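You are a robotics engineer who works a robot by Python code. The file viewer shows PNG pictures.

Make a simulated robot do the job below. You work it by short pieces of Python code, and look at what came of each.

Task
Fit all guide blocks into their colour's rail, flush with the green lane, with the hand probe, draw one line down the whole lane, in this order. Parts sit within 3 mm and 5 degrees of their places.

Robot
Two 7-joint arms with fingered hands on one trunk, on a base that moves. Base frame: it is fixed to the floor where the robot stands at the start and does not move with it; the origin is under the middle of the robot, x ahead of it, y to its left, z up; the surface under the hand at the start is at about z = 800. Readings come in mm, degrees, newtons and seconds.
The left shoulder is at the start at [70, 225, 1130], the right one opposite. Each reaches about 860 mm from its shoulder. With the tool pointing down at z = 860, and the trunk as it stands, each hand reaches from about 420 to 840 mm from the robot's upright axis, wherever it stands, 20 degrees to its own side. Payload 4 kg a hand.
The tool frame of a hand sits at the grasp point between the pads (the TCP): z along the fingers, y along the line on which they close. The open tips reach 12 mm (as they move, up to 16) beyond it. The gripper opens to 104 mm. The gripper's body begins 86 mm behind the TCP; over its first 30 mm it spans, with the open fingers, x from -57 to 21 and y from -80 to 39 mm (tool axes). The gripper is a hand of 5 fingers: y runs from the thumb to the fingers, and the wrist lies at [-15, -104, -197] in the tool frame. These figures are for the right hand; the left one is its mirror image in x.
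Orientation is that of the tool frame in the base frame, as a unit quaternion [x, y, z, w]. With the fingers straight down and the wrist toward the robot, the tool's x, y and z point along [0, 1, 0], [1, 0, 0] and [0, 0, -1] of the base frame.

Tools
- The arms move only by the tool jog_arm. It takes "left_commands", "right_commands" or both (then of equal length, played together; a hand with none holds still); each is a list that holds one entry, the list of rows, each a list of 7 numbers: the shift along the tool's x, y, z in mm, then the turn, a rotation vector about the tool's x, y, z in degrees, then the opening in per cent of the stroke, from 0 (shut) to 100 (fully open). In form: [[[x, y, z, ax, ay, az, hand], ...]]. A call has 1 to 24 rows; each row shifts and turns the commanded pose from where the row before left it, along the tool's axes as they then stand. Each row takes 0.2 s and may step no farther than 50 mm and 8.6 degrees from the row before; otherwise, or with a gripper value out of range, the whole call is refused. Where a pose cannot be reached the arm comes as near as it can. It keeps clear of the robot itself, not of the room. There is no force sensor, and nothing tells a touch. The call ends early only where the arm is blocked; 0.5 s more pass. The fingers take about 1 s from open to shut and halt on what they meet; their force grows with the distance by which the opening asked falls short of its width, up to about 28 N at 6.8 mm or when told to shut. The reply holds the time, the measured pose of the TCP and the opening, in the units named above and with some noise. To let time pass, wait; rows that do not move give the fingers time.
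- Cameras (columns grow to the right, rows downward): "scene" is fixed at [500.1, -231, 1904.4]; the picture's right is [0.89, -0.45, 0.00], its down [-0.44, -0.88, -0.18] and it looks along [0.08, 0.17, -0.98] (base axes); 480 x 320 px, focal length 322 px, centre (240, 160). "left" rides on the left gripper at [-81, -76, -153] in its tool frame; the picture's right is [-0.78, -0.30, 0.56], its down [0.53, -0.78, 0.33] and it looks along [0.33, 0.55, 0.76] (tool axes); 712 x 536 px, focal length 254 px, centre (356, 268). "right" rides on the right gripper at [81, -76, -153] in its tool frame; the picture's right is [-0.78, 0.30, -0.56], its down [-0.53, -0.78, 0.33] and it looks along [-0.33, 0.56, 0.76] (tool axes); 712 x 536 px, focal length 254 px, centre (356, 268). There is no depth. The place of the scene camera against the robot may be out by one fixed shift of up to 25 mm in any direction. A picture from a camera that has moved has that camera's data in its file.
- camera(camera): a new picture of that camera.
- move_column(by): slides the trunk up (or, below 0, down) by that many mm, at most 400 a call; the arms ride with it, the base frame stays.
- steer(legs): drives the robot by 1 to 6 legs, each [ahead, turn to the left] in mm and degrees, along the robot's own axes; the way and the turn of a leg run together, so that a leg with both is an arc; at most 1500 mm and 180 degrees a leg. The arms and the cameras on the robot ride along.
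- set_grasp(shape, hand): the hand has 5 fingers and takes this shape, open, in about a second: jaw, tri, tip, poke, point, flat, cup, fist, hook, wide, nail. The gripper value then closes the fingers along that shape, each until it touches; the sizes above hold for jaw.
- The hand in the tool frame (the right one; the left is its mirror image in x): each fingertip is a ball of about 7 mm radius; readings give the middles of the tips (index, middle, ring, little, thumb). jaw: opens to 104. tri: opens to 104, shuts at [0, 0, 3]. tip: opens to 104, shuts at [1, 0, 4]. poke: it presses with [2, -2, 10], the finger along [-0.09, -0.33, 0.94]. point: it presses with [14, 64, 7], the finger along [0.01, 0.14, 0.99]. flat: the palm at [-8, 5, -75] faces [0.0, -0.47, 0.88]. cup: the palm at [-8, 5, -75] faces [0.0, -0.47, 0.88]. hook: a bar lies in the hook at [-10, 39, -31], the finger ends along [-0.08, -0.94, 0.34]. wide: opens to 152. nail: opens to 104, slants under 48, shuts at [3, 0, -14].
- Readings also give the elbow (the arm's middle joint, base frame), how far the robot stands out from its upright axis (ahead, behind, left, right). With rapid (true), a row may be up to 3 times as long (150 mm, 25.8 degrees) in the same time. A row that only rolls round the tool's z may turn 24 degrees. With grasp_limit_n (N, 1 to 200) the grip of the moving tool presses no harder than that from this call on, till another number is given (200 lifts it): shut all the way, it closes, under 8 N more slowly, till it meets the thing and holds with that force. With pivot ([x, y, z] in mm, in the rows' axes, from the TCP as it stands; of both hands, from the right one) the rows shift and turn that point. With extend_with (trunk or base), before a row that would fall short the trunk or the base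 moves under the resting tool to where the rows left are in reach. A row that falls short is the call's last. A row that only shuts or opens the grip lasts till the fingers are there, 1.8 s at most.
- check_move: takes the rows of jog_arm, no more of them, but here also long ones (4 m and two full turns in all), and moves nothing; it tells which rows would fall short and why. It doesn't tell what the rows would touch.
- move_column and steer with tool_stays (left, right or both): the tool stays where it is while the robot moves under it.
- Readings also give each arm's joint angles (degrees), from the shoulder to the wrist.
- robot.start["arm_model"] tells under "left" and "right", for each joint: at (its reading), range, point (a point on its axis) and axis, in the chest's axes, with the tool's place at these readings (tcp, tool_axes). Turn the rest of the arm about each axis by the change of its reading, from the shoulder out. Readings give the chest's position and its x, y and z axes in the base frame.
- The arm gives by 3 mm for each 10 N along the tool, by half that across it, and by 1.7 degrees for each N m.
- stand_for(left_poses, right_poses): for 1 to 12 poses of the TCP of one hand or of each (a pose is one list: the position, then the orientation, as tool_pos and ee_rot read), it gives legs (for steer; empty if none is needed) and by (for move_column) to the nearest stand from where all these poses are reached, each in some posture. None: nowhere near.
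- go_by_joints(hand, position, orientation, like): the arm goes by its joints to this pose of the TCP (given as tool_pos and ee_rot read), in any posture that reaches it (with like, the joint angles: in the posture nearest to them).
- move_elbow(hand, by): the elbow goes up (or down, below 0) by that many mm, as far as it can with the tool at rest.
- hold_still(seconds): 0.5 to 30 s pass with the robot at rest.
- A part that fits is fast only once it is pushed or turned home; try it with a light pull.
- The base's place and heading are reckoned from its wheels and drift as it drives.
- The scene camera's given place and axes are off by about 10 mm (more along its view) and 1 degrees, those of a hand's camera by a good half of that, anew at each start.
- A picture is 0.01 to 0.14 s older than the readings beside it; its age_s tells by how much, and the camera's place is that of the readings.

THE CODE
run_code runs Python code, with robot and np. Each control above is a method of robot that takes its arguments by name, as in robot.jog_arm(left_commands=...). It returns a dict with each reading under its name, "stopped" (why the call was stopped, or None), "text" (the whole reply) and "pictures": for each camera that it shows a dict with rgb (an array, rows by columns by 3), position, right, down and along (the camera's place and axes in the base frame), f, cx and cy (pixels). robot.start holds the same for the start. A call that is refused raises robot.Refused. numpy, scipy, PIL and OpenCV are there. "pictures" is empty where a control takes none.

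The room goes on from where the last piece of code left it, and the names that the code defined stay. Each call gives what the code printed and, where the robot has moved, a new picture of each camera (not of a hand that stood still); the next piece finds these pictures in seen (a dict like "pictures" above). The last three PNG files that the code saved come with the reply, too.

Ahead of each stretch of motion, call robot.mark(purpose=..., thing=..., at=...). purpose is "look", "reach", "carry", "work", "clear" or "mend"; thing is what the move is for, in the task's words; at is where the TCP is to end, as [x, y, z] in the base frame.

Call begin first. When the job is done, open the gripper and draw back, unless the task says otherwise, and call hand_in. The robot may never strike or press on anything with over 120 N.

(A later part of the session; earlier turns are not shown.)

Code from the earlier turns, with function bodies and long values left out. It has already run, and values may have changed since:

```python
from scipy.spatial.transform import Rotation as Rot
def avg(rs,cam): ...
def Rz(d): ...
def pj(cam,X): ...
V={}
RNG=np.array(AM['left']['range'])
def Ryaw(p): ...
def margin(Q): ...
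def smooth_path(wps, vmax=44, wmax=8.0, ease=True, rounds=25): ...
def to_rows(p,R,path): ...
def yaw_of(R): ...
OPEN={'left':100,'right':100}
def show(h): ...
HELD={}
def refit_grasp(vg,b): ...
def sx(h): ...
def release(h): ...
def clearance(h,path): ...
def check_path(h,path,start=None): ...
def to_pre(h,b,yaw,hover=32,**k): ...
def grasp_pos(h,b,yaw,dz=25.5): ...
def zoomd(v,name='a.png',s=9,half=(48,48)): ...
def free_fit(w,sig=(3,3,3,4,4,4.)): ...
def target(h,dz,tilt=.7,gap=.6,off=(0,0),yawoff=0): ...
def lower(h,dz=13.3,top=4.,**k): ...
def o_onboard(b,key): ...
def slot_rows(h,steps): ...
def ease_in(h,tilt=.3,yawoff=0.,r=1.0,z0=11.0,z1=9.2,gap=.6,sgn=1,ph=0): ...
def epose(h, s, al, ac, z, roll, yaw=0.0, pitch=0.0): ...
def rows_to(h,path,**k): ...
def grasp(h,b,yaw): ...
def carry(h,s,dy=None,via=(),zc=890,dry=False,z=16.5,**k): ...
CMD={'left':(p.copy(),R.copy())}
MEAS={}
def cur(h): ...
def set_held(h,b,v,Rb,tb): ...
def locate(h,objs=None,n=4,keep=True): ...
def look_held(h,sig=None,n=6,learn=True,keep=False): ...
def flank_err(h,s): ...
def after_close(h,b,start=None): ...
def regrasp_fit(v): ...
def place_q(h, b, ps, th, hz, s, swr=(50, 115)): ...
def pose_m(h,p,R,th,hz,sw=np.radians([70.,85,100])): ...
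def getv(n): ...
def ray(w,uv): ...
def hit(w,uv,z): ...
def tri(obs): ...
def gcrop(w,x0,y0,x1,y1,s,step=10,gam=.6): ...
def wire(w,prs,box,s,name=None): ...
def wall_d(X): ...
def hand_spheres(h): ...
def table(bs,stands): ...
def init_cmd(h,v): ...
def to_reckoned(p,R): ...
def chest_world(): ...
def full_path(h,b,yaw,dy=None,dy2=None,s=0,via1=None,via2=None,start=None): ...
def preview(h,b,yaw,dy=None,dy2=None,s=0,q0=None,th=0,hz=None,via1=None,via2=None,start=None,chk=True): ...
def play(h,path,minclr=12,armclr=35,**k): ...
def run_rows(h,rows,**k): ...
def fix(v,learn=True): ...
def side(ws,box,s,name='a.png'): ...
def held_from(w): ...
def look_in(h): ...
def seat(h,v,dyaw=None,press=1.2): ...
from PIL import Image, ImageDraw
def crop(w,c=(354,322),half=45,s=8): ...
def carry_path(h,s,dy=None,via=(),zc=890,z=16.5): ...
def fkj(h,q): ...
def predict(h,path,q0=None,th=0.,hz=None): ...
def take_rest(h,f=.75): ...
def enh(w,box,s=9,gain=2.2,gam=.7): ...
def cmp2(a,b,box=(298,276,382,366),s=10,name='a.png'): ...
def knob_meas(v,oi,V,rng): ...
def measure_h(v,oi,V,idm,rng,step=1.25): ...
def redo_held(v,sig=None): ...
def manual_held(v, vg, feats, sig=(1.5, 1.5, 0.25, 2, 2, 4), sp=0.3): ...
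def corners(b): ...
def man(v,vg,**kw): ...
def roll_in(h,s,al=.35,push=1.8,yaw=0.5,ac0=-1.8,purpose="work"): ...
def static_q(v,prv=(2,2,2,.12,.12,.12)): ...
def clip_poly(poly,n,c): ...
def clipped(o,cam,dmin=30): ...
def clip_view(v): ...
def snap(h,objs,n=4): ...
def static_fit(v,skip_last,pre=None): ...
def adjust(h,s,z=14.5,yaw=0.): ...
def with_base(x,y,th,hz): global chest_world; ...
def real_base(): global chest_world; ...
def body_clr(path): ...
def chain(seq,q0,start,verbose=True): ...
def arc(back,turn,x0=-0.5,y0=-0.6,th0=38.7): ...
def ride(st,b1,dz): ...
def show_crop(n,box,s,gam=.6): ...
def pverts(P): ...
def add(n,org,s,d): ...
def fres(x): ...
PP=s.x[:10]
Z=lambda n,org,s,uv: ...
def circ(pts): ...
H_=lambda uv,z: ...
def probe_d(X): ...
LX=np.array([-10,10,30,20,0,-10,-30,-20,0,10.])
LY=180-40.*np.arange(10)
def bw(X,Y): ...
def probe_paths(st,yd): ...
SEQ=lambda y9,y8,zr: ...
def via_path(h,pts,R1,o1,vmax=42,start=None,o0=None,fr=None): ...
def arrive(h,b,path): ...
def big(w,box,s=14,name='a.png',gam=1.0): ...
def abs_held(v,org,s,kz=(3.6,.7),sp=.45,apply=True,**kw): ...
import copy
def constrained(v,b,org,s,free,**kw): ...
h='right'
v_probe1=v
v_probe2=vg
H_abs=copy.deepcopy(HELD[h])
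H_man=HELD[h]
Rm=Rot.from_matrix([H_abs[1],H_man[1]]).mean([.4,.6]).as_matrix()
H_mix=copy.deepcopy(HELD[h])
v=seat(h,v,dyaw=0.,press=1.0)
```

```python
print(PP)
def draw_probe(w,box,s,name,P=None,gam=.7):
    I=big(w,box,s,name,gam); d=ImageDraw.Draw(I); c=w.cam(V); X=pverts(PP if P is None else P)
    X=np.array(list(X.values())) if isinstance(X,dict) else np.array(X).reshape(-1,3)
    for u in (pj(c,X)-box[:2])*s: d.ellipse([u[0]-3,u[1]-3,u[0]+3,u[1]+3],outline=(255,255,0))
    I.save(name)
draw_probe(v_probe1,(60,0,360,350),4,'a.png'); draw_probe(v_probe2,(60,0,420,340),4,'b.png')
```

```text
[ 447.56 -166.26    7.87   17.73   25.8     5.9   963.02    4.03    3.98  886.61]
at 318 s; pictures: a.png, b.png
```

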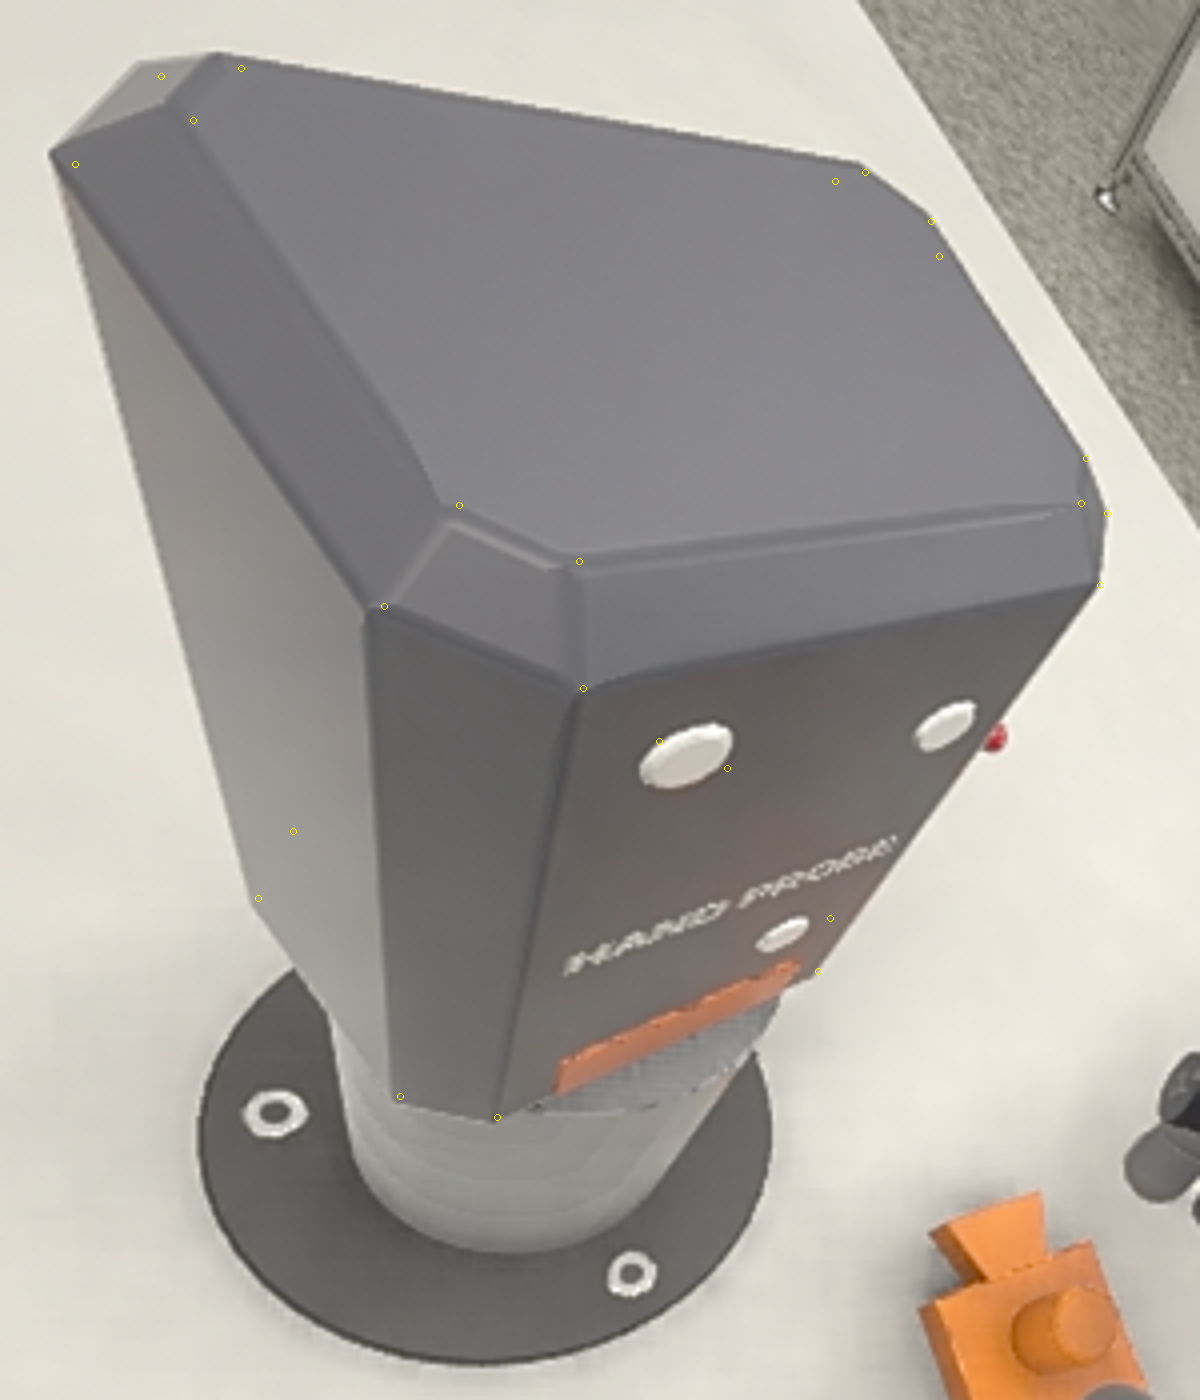

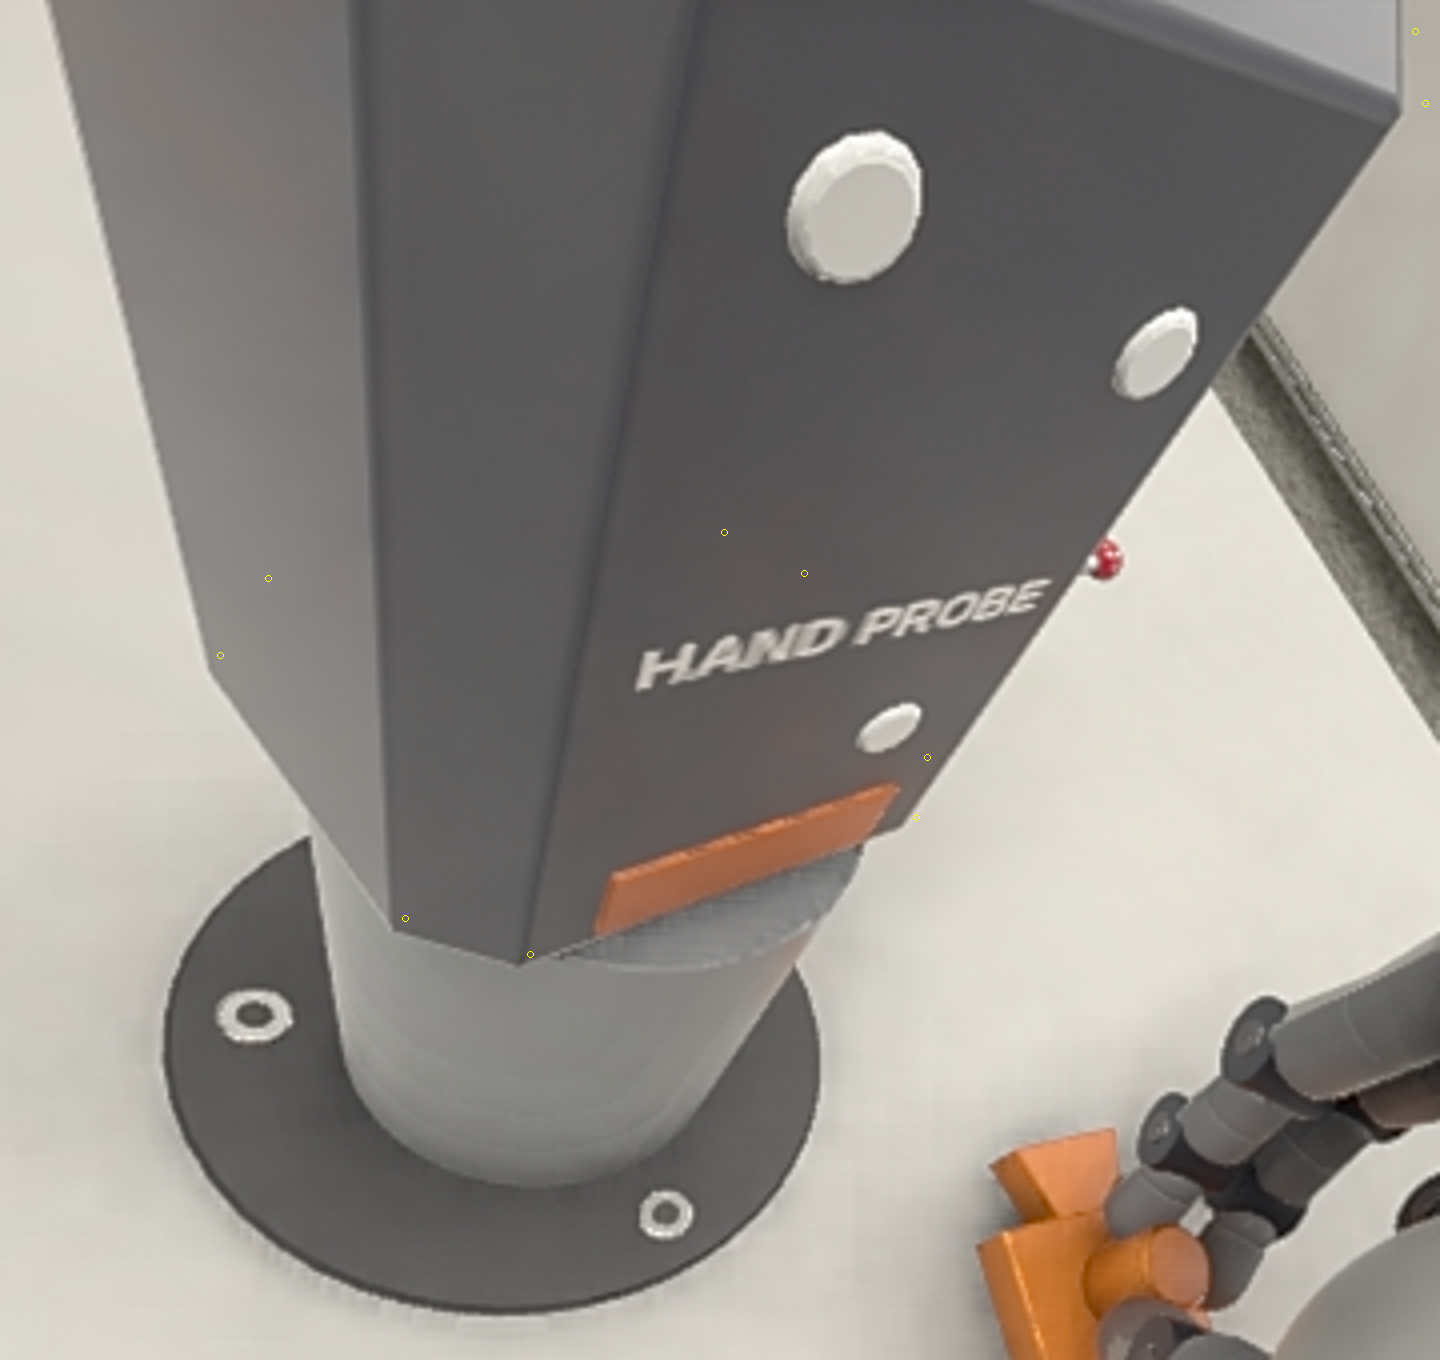

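```python
def stretch(F,P):
    ch,Rb=chest_world(); out=[]
    for f in F:
        if np.isnan(f[0]): out.append(np.nan); continue
        _,_,_,pt=fkj('right',f[:7]); out.append(np.linalg.norm(pt[5]-pt[1]))
    return np.array(out)
st=cur(h); g=np.array([446.4,-158.3,918.]); y0=yaw_of(st[1]); a=bw(LX[0],LY[0]+5); e=bw(LX[-1],LY[-1]-5)
P0=smooth_path([(st[0],st[1],20),(st[0]+[0,0,45],st[1],20),(np.r_[400,-50,985],Ryaw(y0-(y0-8)*.55),40),(g+[0,0,77],Ryaw(8),55),(g,Ryaw(8),55),(g+[0,0,95],Ryaw(8),30)])
F0=predict(h,P0); print(np.c_[F0[:,:7],F0[:,10]].round(0)[::2]); print(RNG.T)
for yd0,yd1 in ((55,55),(70,70),(80,80),(98,98),(70,98)):
    P1=smooth_path([(g+[0,0,95],Ryaw(8),30),(np.r_[a,960],Ryaw(yd0),30),(np.r_[a,920],Ryaw(yd0),30)])
    P2=[(np.r_[bw(x,y),920],Ryaw(yd0+(yd1-yd0)*min(1,i/4)),30) for i,(x,y) in enumerate(zip(LX,LY))]
    P3=smooth_path([P2[-1],(np.r_[e,1013],Ryaw(yd1*.8),30),(g+[0,0,95],Ryaw(8),30),(g,Ryaw(8),30)])
    F=predict(h,P1+P2+P3,F0[-1,:7]); n=len(P1); S=stretch(F,None)
    print(yd0,yd1,'nan',np.isnan(F[:,0]).sum(),'marg',np.nanmin(margin(F[:,:7]),0).round(0),'stretch',S[n:n+10].round(0)); print(F[[n,n+4,n+9,-1]][:,:10].round(0))
```

```text
[[  66.   37. -103.   78.  120.  -52.  -95.   79.]
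 [  70.   44. -104.   89.  118.  -45.  -81.   97.]
 [  74.   51. -108.   98.  112.  -35.  -63.  105.]
 [  82.   57. -115.  106.   99.  -26.  -37.  123.]
 [  86.   62. -118.  114.   74.  -25.    0.  147.]
 [  83.   67. -112.  120.   54.  -33.   29.  173.]
 [  79.   72. -108.  124.   41.  -40.   50.  180.]
 [  77.   74. -106.  127.   33.  -49.   67.  186.]
 [  75.   76. -104.  128.   30.  -59.   81.  191.]
 [  72.   74. -105.  126.   26.  -64.   93.  170.]
 [  70.   73. -106.  124.   23.  -62.   95.  152.]
 [  77.   77. -102.  130.   32.  -67.   88.  209.]]
[[ -66.  -23. -147.    2. -164. -115. -172.]
 [ 170.  147.  147.  144.  164.  115.  172.]]
55 55 nan 0 marg [ 89.   9.  39.  15. 113.  43.  73.] stretch [604. 585. 569. 536. 498. 468. 432. 420. 419. 415.]
[[  69.  -12. -100.   46.   50.  -44.   50.  289.  -20. 1216.]
 [  71.   18. -102.   85.   39.  -48.   62.  371. -175. 1224.]
 [  73.   51. -108.  107.   35.  -37.   57.  362. -356. 1259.]
 [  67.   70. -108.  120.   18.  -60.   99.  306. -452. 1274.]]
70 70 nan 0 marg [88. 11. 36. 15. 97. 46. 74.] stretch [608. 591. 577. 545. 507. 478. 443. 433. 434. 432.]
[[  70.  -11. -101.   44.   66.  -36.   25.  296.  -26. 1220.]
 [  72.   20. -103.   83.   51.  -37.   39.  375. -182. 1231.]
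 [  76.   51. -111.  102.   53.  -27.   29.  365. -356. 1270.]
 [  65.   70. -106.  120.   18.  -60.   98.  304. -453. 1272.]]
80 80 nan 0 marg [88. 11. 35. 15. 83. 47. 74.] stretch [615. 599. 586. 554. 517. 488. 454. 445. 448. 446.]
[[  70.  -11. -100.   40.   80.  -35.    2.  294.  -25. 1218.]
 [  73.   20. -104.   80.   65.  -33.   19.  376. -182. 1235.]
 [  77.   50. -112.   99.   74.  -23.    2.  367. -352. 1275.]
 [  64.   70. -105.  120.   18.  -60.   98.  303. -454. 1270.]]
98 98 nan 0 marg [89.  4. 41. 15. 61. 48. 75.] stretch [634. 620. 608. 578. 541. 513. 479. 471. 475. 475.]
[[  68.  -17.  -91.   24.  102.  -42.  -43.  270.   -3. 1213.]
 [  71.   19.  -99.   72.   92.  -35.  -24.  372. -178. 1225.]
 [  69.   50.  -99.   92.  101.  -35.  -43.  361. -352. 1247.]
 [  61.   71. -101.  120.   18.  -60.   97.  299. -456. 1265.]]
70 98 nan 0 marg [93. 11. 45. 15. 65. 46. 77.] stretch [608. 596. 590. 568. 541. 513. 479. 471. 475. 475.]
[[  70.  -11. -101.   44.   66.  -36.   25.  296.  -26. 1220.]
 [  69.   19.  -95.   72.   89.  -38.  -24.  369. -181. 1214.]
 [  66.   50.  -94.   92.   99.  -37.  -42.  357. -354. 1237.]
 [  56.   71.  -95.  120.   18.  -61.   95.  295. -459. 1258.]]
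at 318 s; pictures: none, as the robot has not moved
```

```python
p,R=cur(h); y0=yaw_of(R)
GPROBE=np.r_[PP[:2]+Rz(PP[2])[:2,:2]@[0,8.],918.]; YP=PP[2]; print(GPROBE)
p2=p+R@[0,-1.,-6]
path=smooth_path([(p2,R,20),(p2+[0,0,42],Ryaw(y0-4),26),(np.r_[400,-55,982],Ryaw(y0-(y0-YP)*.55),45),(GPROBE+[-6,14,84],Ryaw(YP+8),60),(GPROBE+[0,0,80],Ryaw(YP),62)])
print(len(path),check_path(h,path),clearance(h,path),body_clr(path))
pre=release(h); run_rows(h,to_rows(p,R,pre[:1]))
robot.mark(purpose="reach",thing="hand probe",at=GPROBE.tolist()); play(h,pre[1:]+path)
RD=robot.set_grasp(shape='jaw',hand='right'); OPEN[h]=100; show(h); print(RD['text'][:1500])
```

```text
[ 446.46 -158.34  918.  ]
19 every row is in reach (23, 429) 174
20 rows, clearance probe/wall (23, 427) arm 66 forecast q [  76.   76. -103.  128.   30.  -66.   90.]
t 324.2 right pos [ 443.6 -163.5  998.1] yaw 7.5 gap 64.1 q [78, 76, -105, 128, 31, -65, 90] elb [ 285. -475. 1303.] chest z 1330.6
t 325.1 right pos [ 443.7 -163.4  998.2] yaw 7.5 gap 94.0 q [78, 76, -105, 128, 31, -66, 90] elb [ 287. -477. 1304.] chest z 1330.6
clock: 325.1
left_tool_pos: [28.3, 481.8, 1039.0]
left_ee_rot: [0.41, 0.912, 0.001, 0.001]
left_finger_gap: 40.5
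left_shape: tri
left_fingertips: [[-8.8, 27.1, 4.0], [9.0, 27.4, 5.2], [25.3, -6.7, -54.5], [36.3, -8.1, -62.5], [0.1, -28.1, 3.0]]
left_joint angles: [99.5, 109.9, -118.8, 134.8, 43.1, -53.4, 55.5]
left_elbow: [-363.2, 412.5, 1307.9]
right_tool_pos: [443.7, -163.4, 998.2]
right_ee_rot: [0.66, 0.752, -0.003, 0.0]
right_finger_gap: 94.0
right_shape: jaw
right_fingertips: [[5.3, 59.0, 3.5], [-11.0, 59.8, 2.6], [-28.0, 52.9, 2.4], [-43.9, 49.8, -16.2], [0.2, -58.7, 1.8]]
right_joint angles: [77.7, 76.1, -105.3, 127.9, 30.9, -65.6, 89.6]
right_elbow: [286.9, -476.9, 1304.4]
trunk travel left (down, up): [-825.0, 115.0]
robot x, y, heading: [-104.0, -66.6, 26.1]
stands out: [519.0, 270.0, 612.0, 611.0]
chest position: [-101.5, -63.5, 1330.6]
chest axes: [[0.8964, 0.4433, -0.0001], [-0.4433, 0.8964, 0.0], [0.0001, 0.0001, 1.0]]
at 326 s; pictures: scene, right
```

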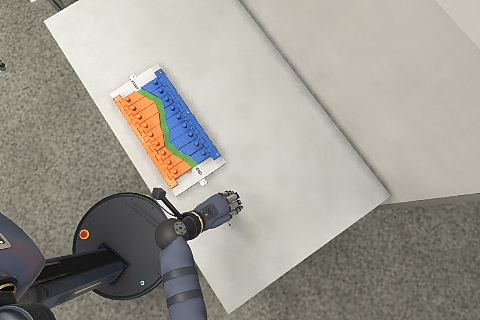

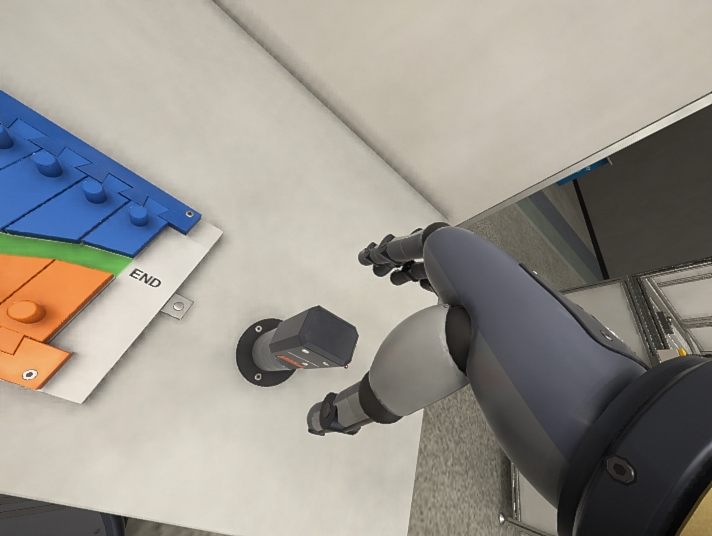

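```python
v=locate(h,n=8); v_hover=v
draw_probe(v,(225,290,375,400),10,'a.png'); print(MEAS[h][0],cur(h)[0])
```

```text
r159 (564, 0.17) [ 0.93 -0.66  0.41 -0.02 -0.05 -0.06] off [ 0.97 -2.1   0.62] [-0.3   0.19 -0.06]
[ 447.44 -160.44  998.62] [ 446.98 -159.44  998.33]
at 332 s; pictures: a.png
```

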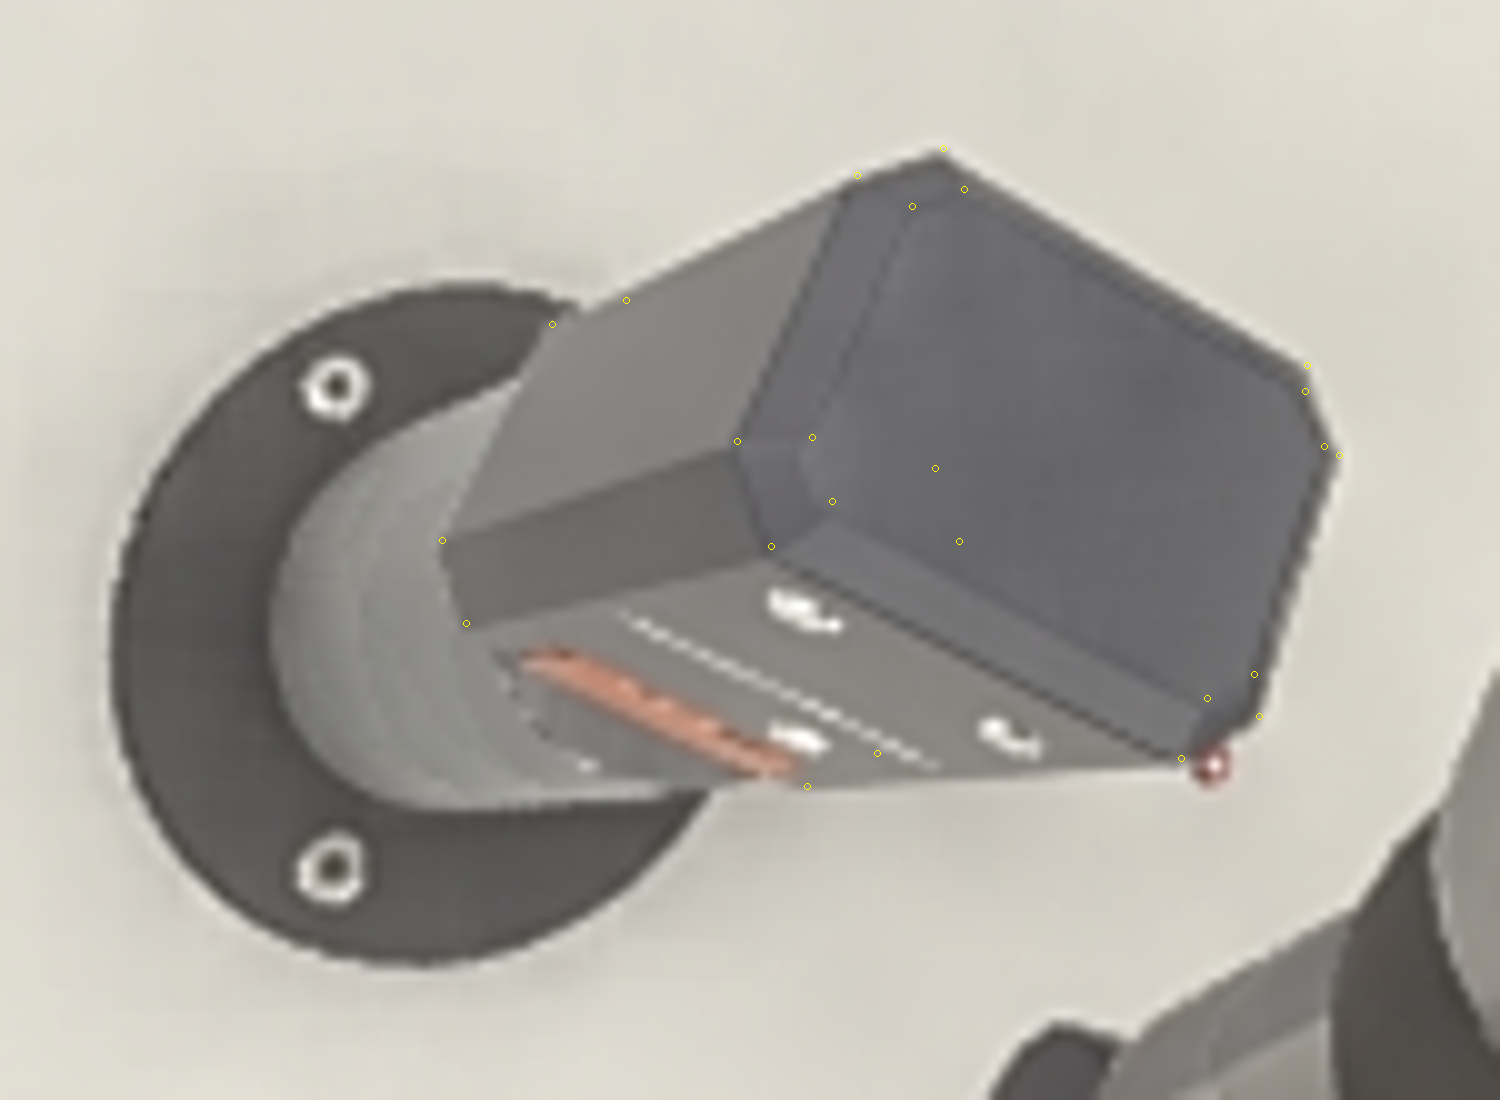

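```python
take_rest(h,.4)
p,R=cur(h); robot.mark(purpose="reach",thing="hand probe",at=GPROBE.tolist())
path=[(GPROBE+[0,0,z],Ryaw(YP),o) for z,o in ((68,88),(46,76),(24,66),(8,60),(0,58))]
print(check_path(h,path)); run_rows(h,to_rows(p,R,path)); show(h)
v=locate(h,n=4); v_pre=v; print(MEAS[h][0],RD['right_fingertips']); draw_probe(v,(240,200,480,420),6,'a.png')
```

```text
rest [ 0.46 -1.    0.29] bias [ 0.06  0.26 -0.66]
every row is in reach
t 334.4 right pos [ 443.5 -160.8  917.2] yaw 7.5 gap 54.1 q [71, 69, -112, 120, 19, -60, 100] elb [ 308. -449. 1275.] chest z 1327.7
r160 (627, 0.16) [ 0.3  -0.35  0.22 -0.02 -0.02 -0.04] off [ 0.07  0.76 -0.58] [-0.31  0.23 -0.05]
[ 446.53 -157.58  917.42] [[6.1, 34.3, 3.8], [-11.2, 36.9, 4.1], [-28.1, 37.8, -0.2], [-43.2, 40.6, -11.4], [-0.3, -30.8, 2.6]]
at 334 s; pictures: scene, right, a.png
```

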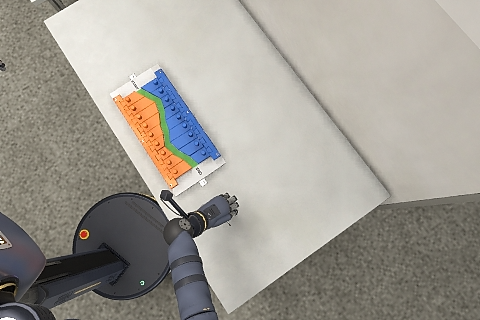

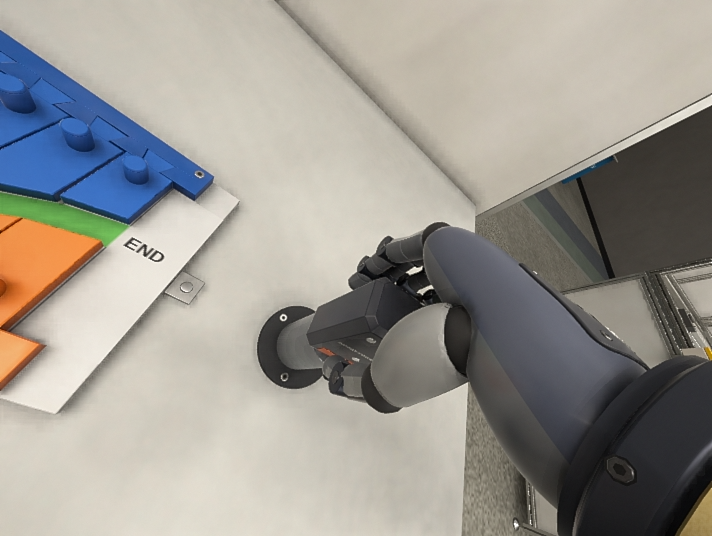

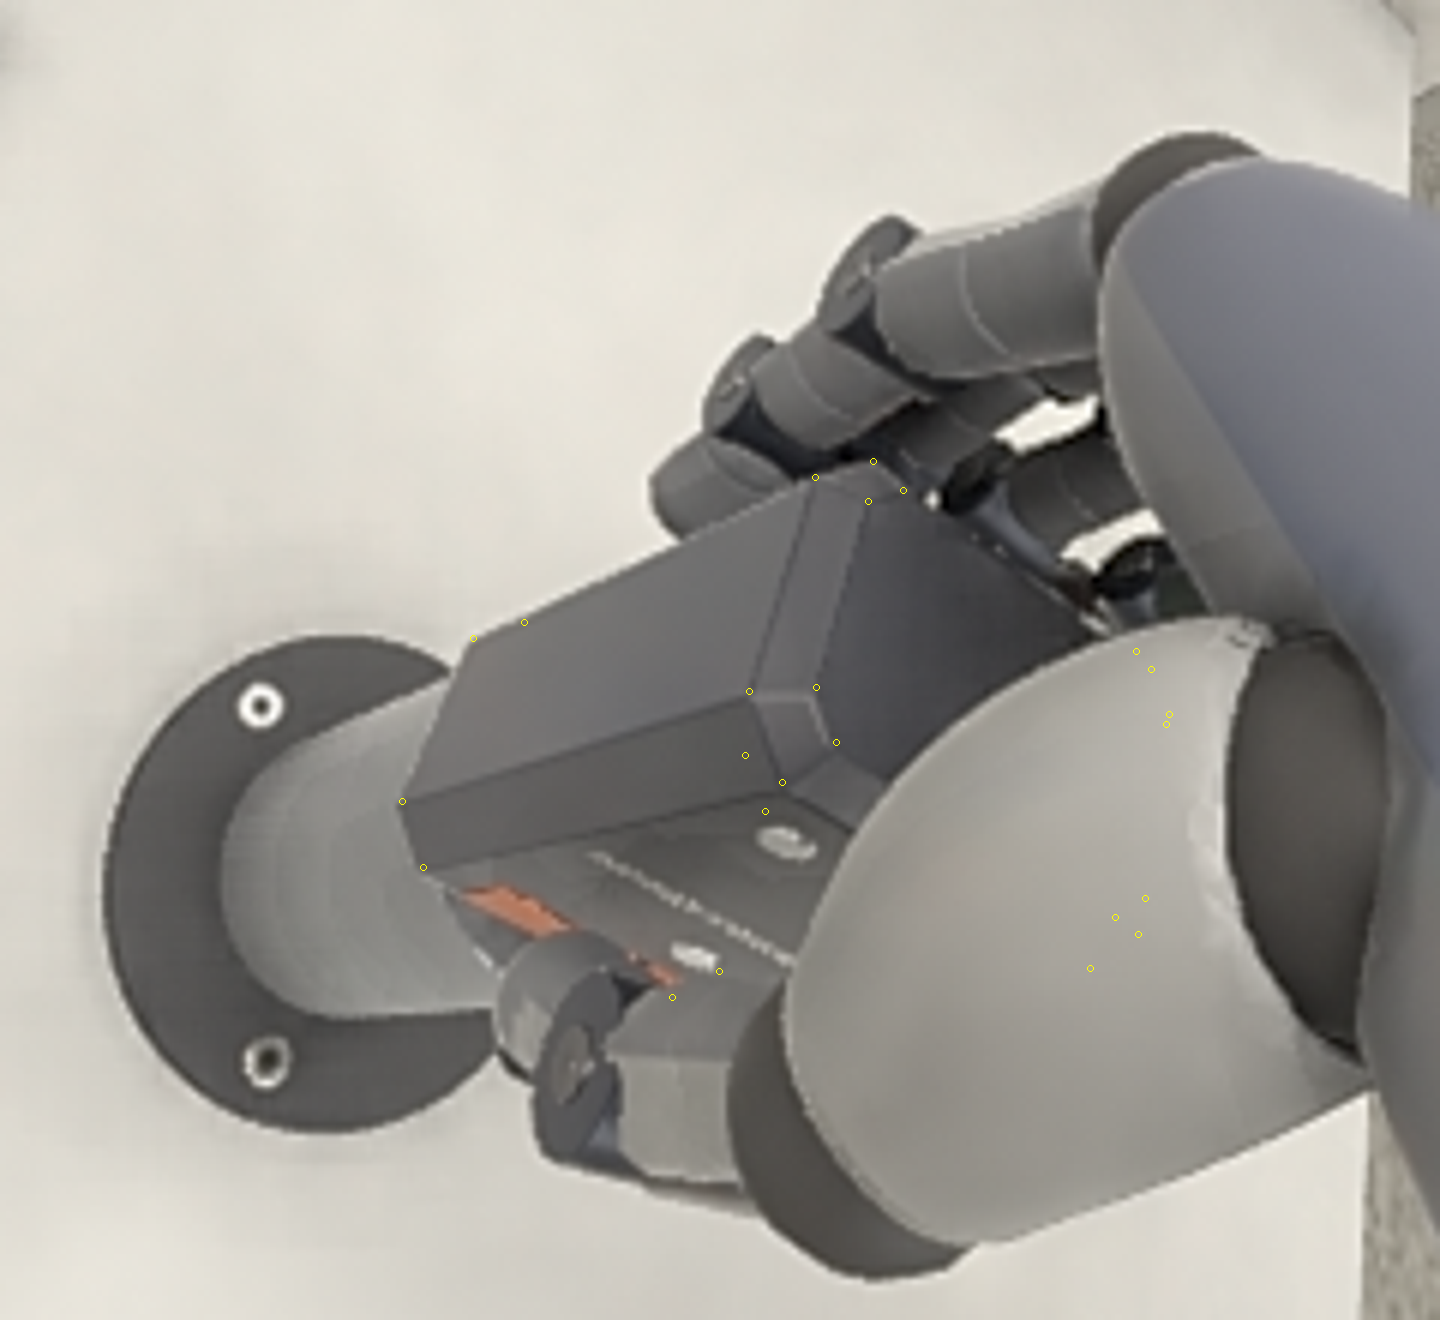

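```python
run_rows(h,[[0,0,0,0,0,0,0]],grasp_limit_n=200); show(h)
v=locate(h,n=6,keep=False); v_grip=v; print(MEAS[h][0],RD['right_fingertips']); draw_probe(v,(240,200,480,420),6,'a.png')
```

```text
t 336.3 right pos [ 443.2 -161.1  917.3] yaw 7.5 gap 28.1 q [71, 69, -112, 120, 19, -60, 100] elb [ 305. -453. 1276.] chest z 1327.7
r161 (622, 0.16) [ 0.21 -0.35  0.15 -0.05 -0.   -0.03] off [-0.25  0.   -0.18] [-0.15  0.17 -0.02]
[ 446.25 -158.    917.57] [[4.6, 23.5, 4.5], [-11.0, 21.6, 3.2], [-27.0, 20.9, -0.3], [-43.2, 18.5, -11.9], [1.3, -23.2, 3.5]]
at 336 s; pictures: scene, right, a.png
```

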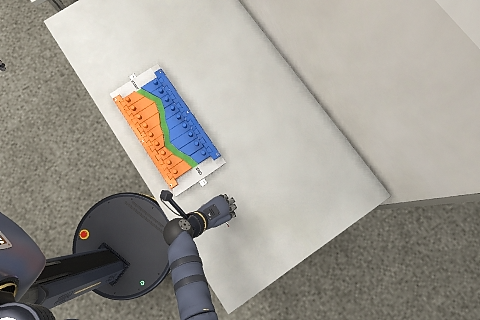

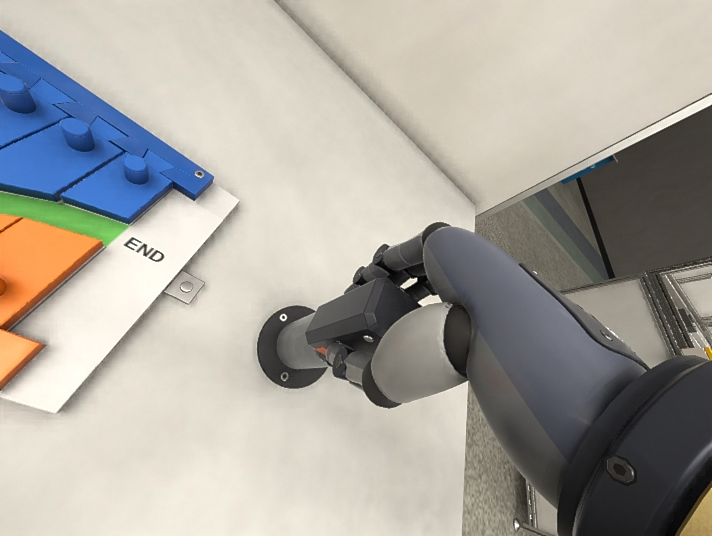

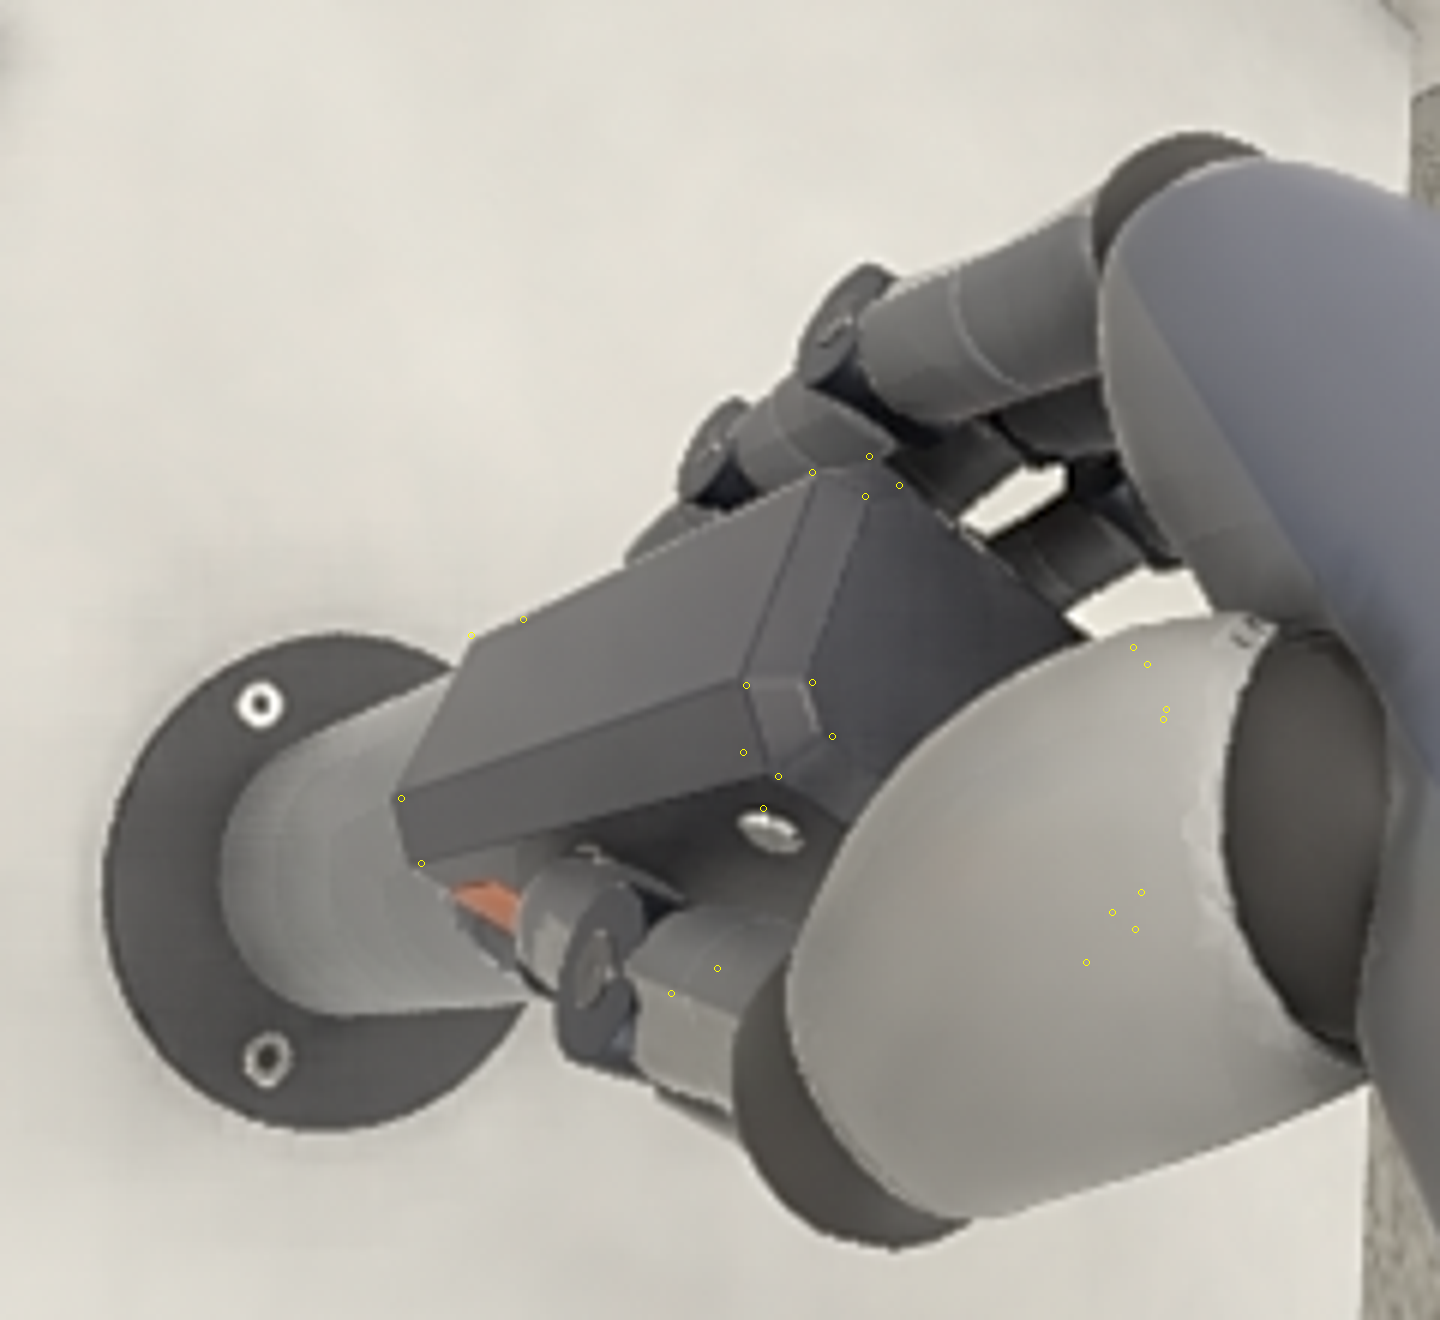

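```python
G_HOME=(MEAS[h][0].copy(),MEAS[h][1].copy()); C_HOME=(CMD[h][0].copy(),CMD[h][1].copy())
p,R=cur(h); robot.mark(purpose="carry",thing="hand probe",at=np.r_[bw(LX[0],LY[0]),922].tolist())
path=[(p+[0,0,z],R,0) for z in (6,20,42,66,88,100)]
print(check_path(h,path)); run_rows(h,to_rows(p,R,path)); show(h)
v=locate(h,n=8,keep=False); v_up=v; print(MEAS[h][0],RD['right_fingertips']); big(v,(230,260,400,410),9,'a.png',.7)
```

```text
every row is in reach
t 338.0 right pos [ 445.5 -162.7 1018.8] yaw 7.5 gap 26.7 q [81, 77, -105, 130, 34, -67, 88] elb [ 284. -478. 1311.] chest z 1329.5
r162 (511, 0.15) [ 0.51 -0.67  0.41  0.01 -0.04 -0.06] off [ 2.34 -1.65  1.47] [-0.13  0.14 -0.03]
[ 448.69 -159.65 1019.11] [[5.1, 22.0, 4.4], [-10.6, 22.0, 3.5], [-27.0, 22.2, 0.2], [-43.2, 18.5, -11.9], [1.1, -22.5, 3.0]]
at 338 s; pictures: scene, right, a.png
```

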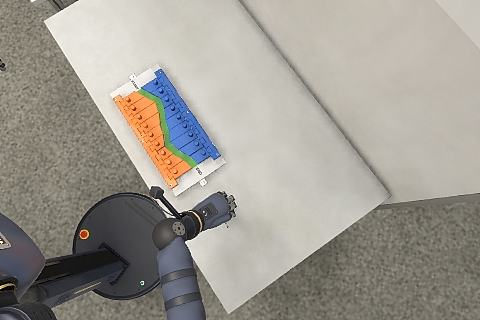

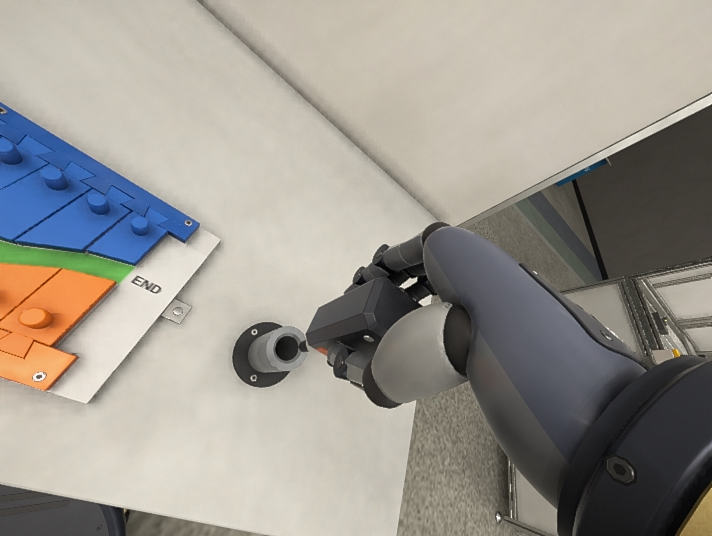

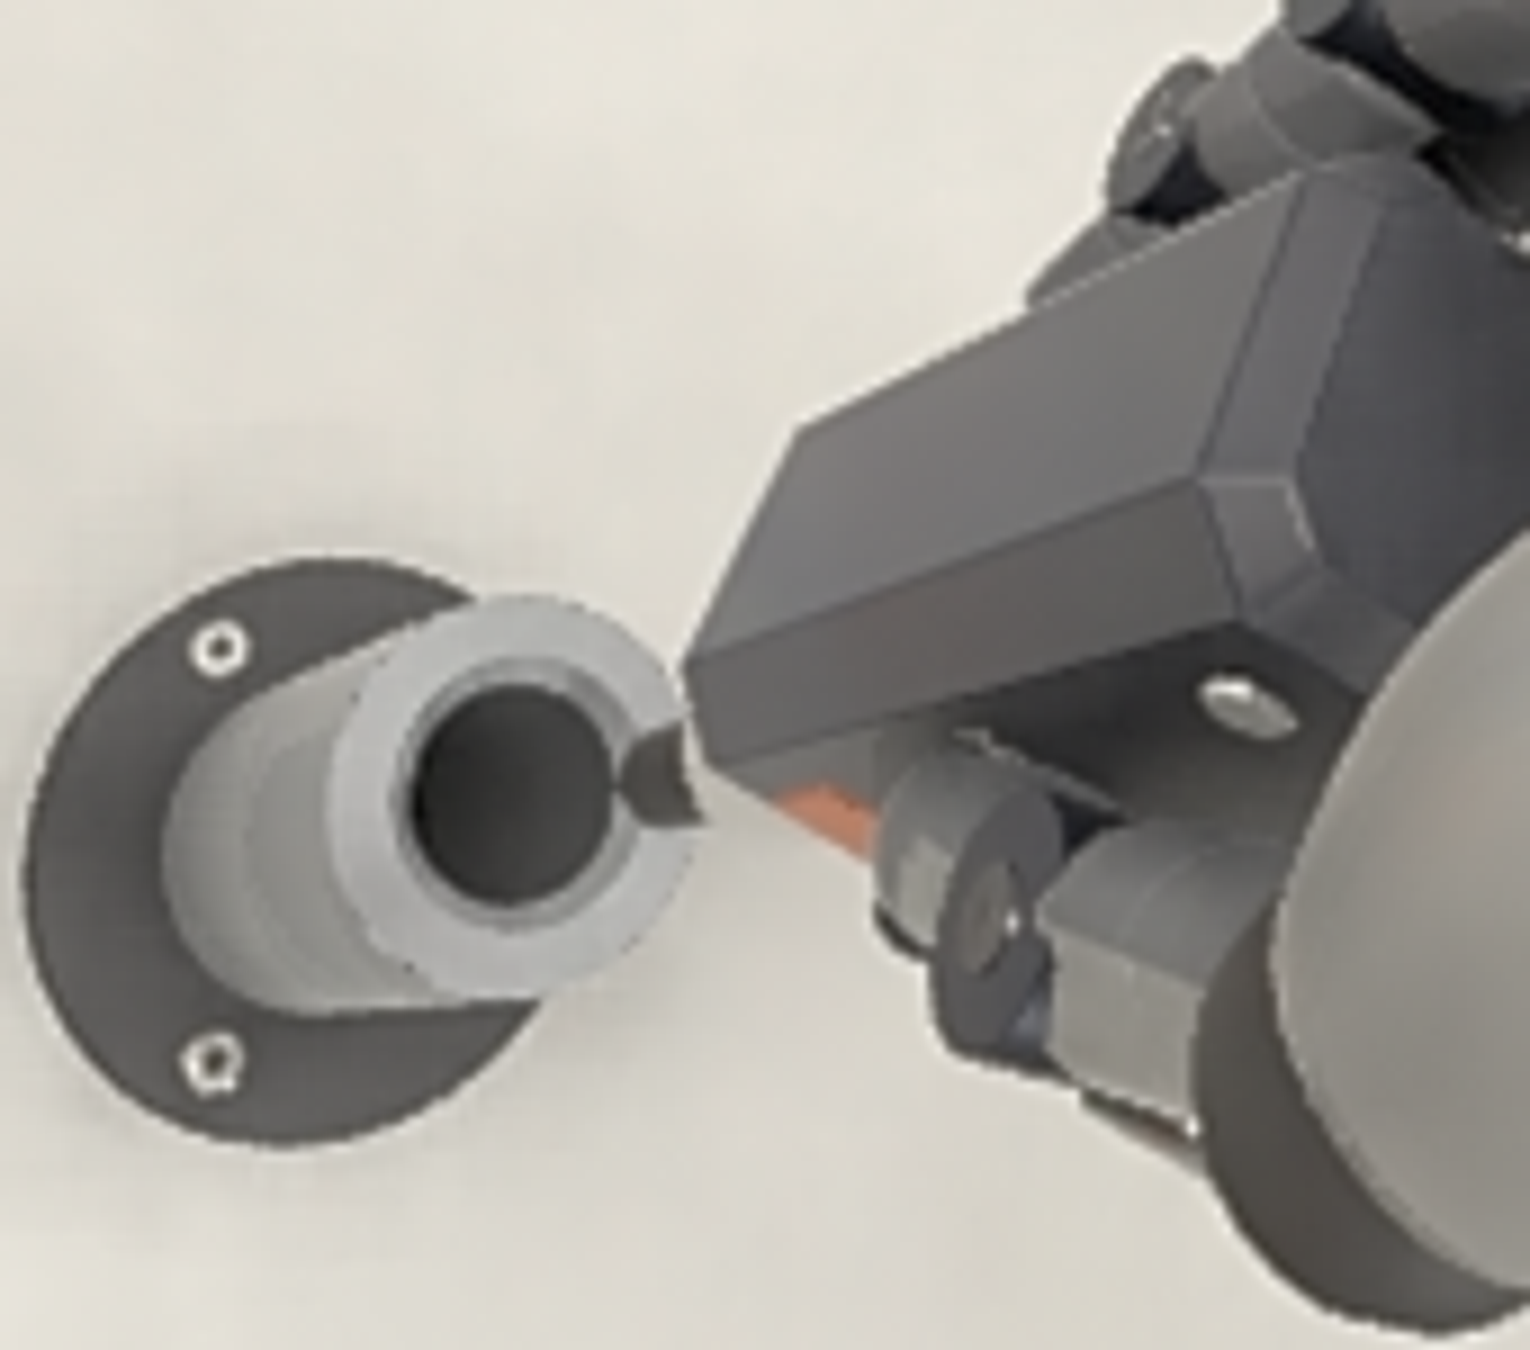

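```python
big(v,(280,325,330,365),28,'a.png',.5); big(v,(295,270,400,375),14,'b.png',.6)
rs=[robot.camera(camera='left') for i in range(4)]; Image.fromarray(avg(rs,'left').astype(np.uint8)).save('c.png')
```

```text
at 338 s; pictures: a.png, b.png, c.png
```

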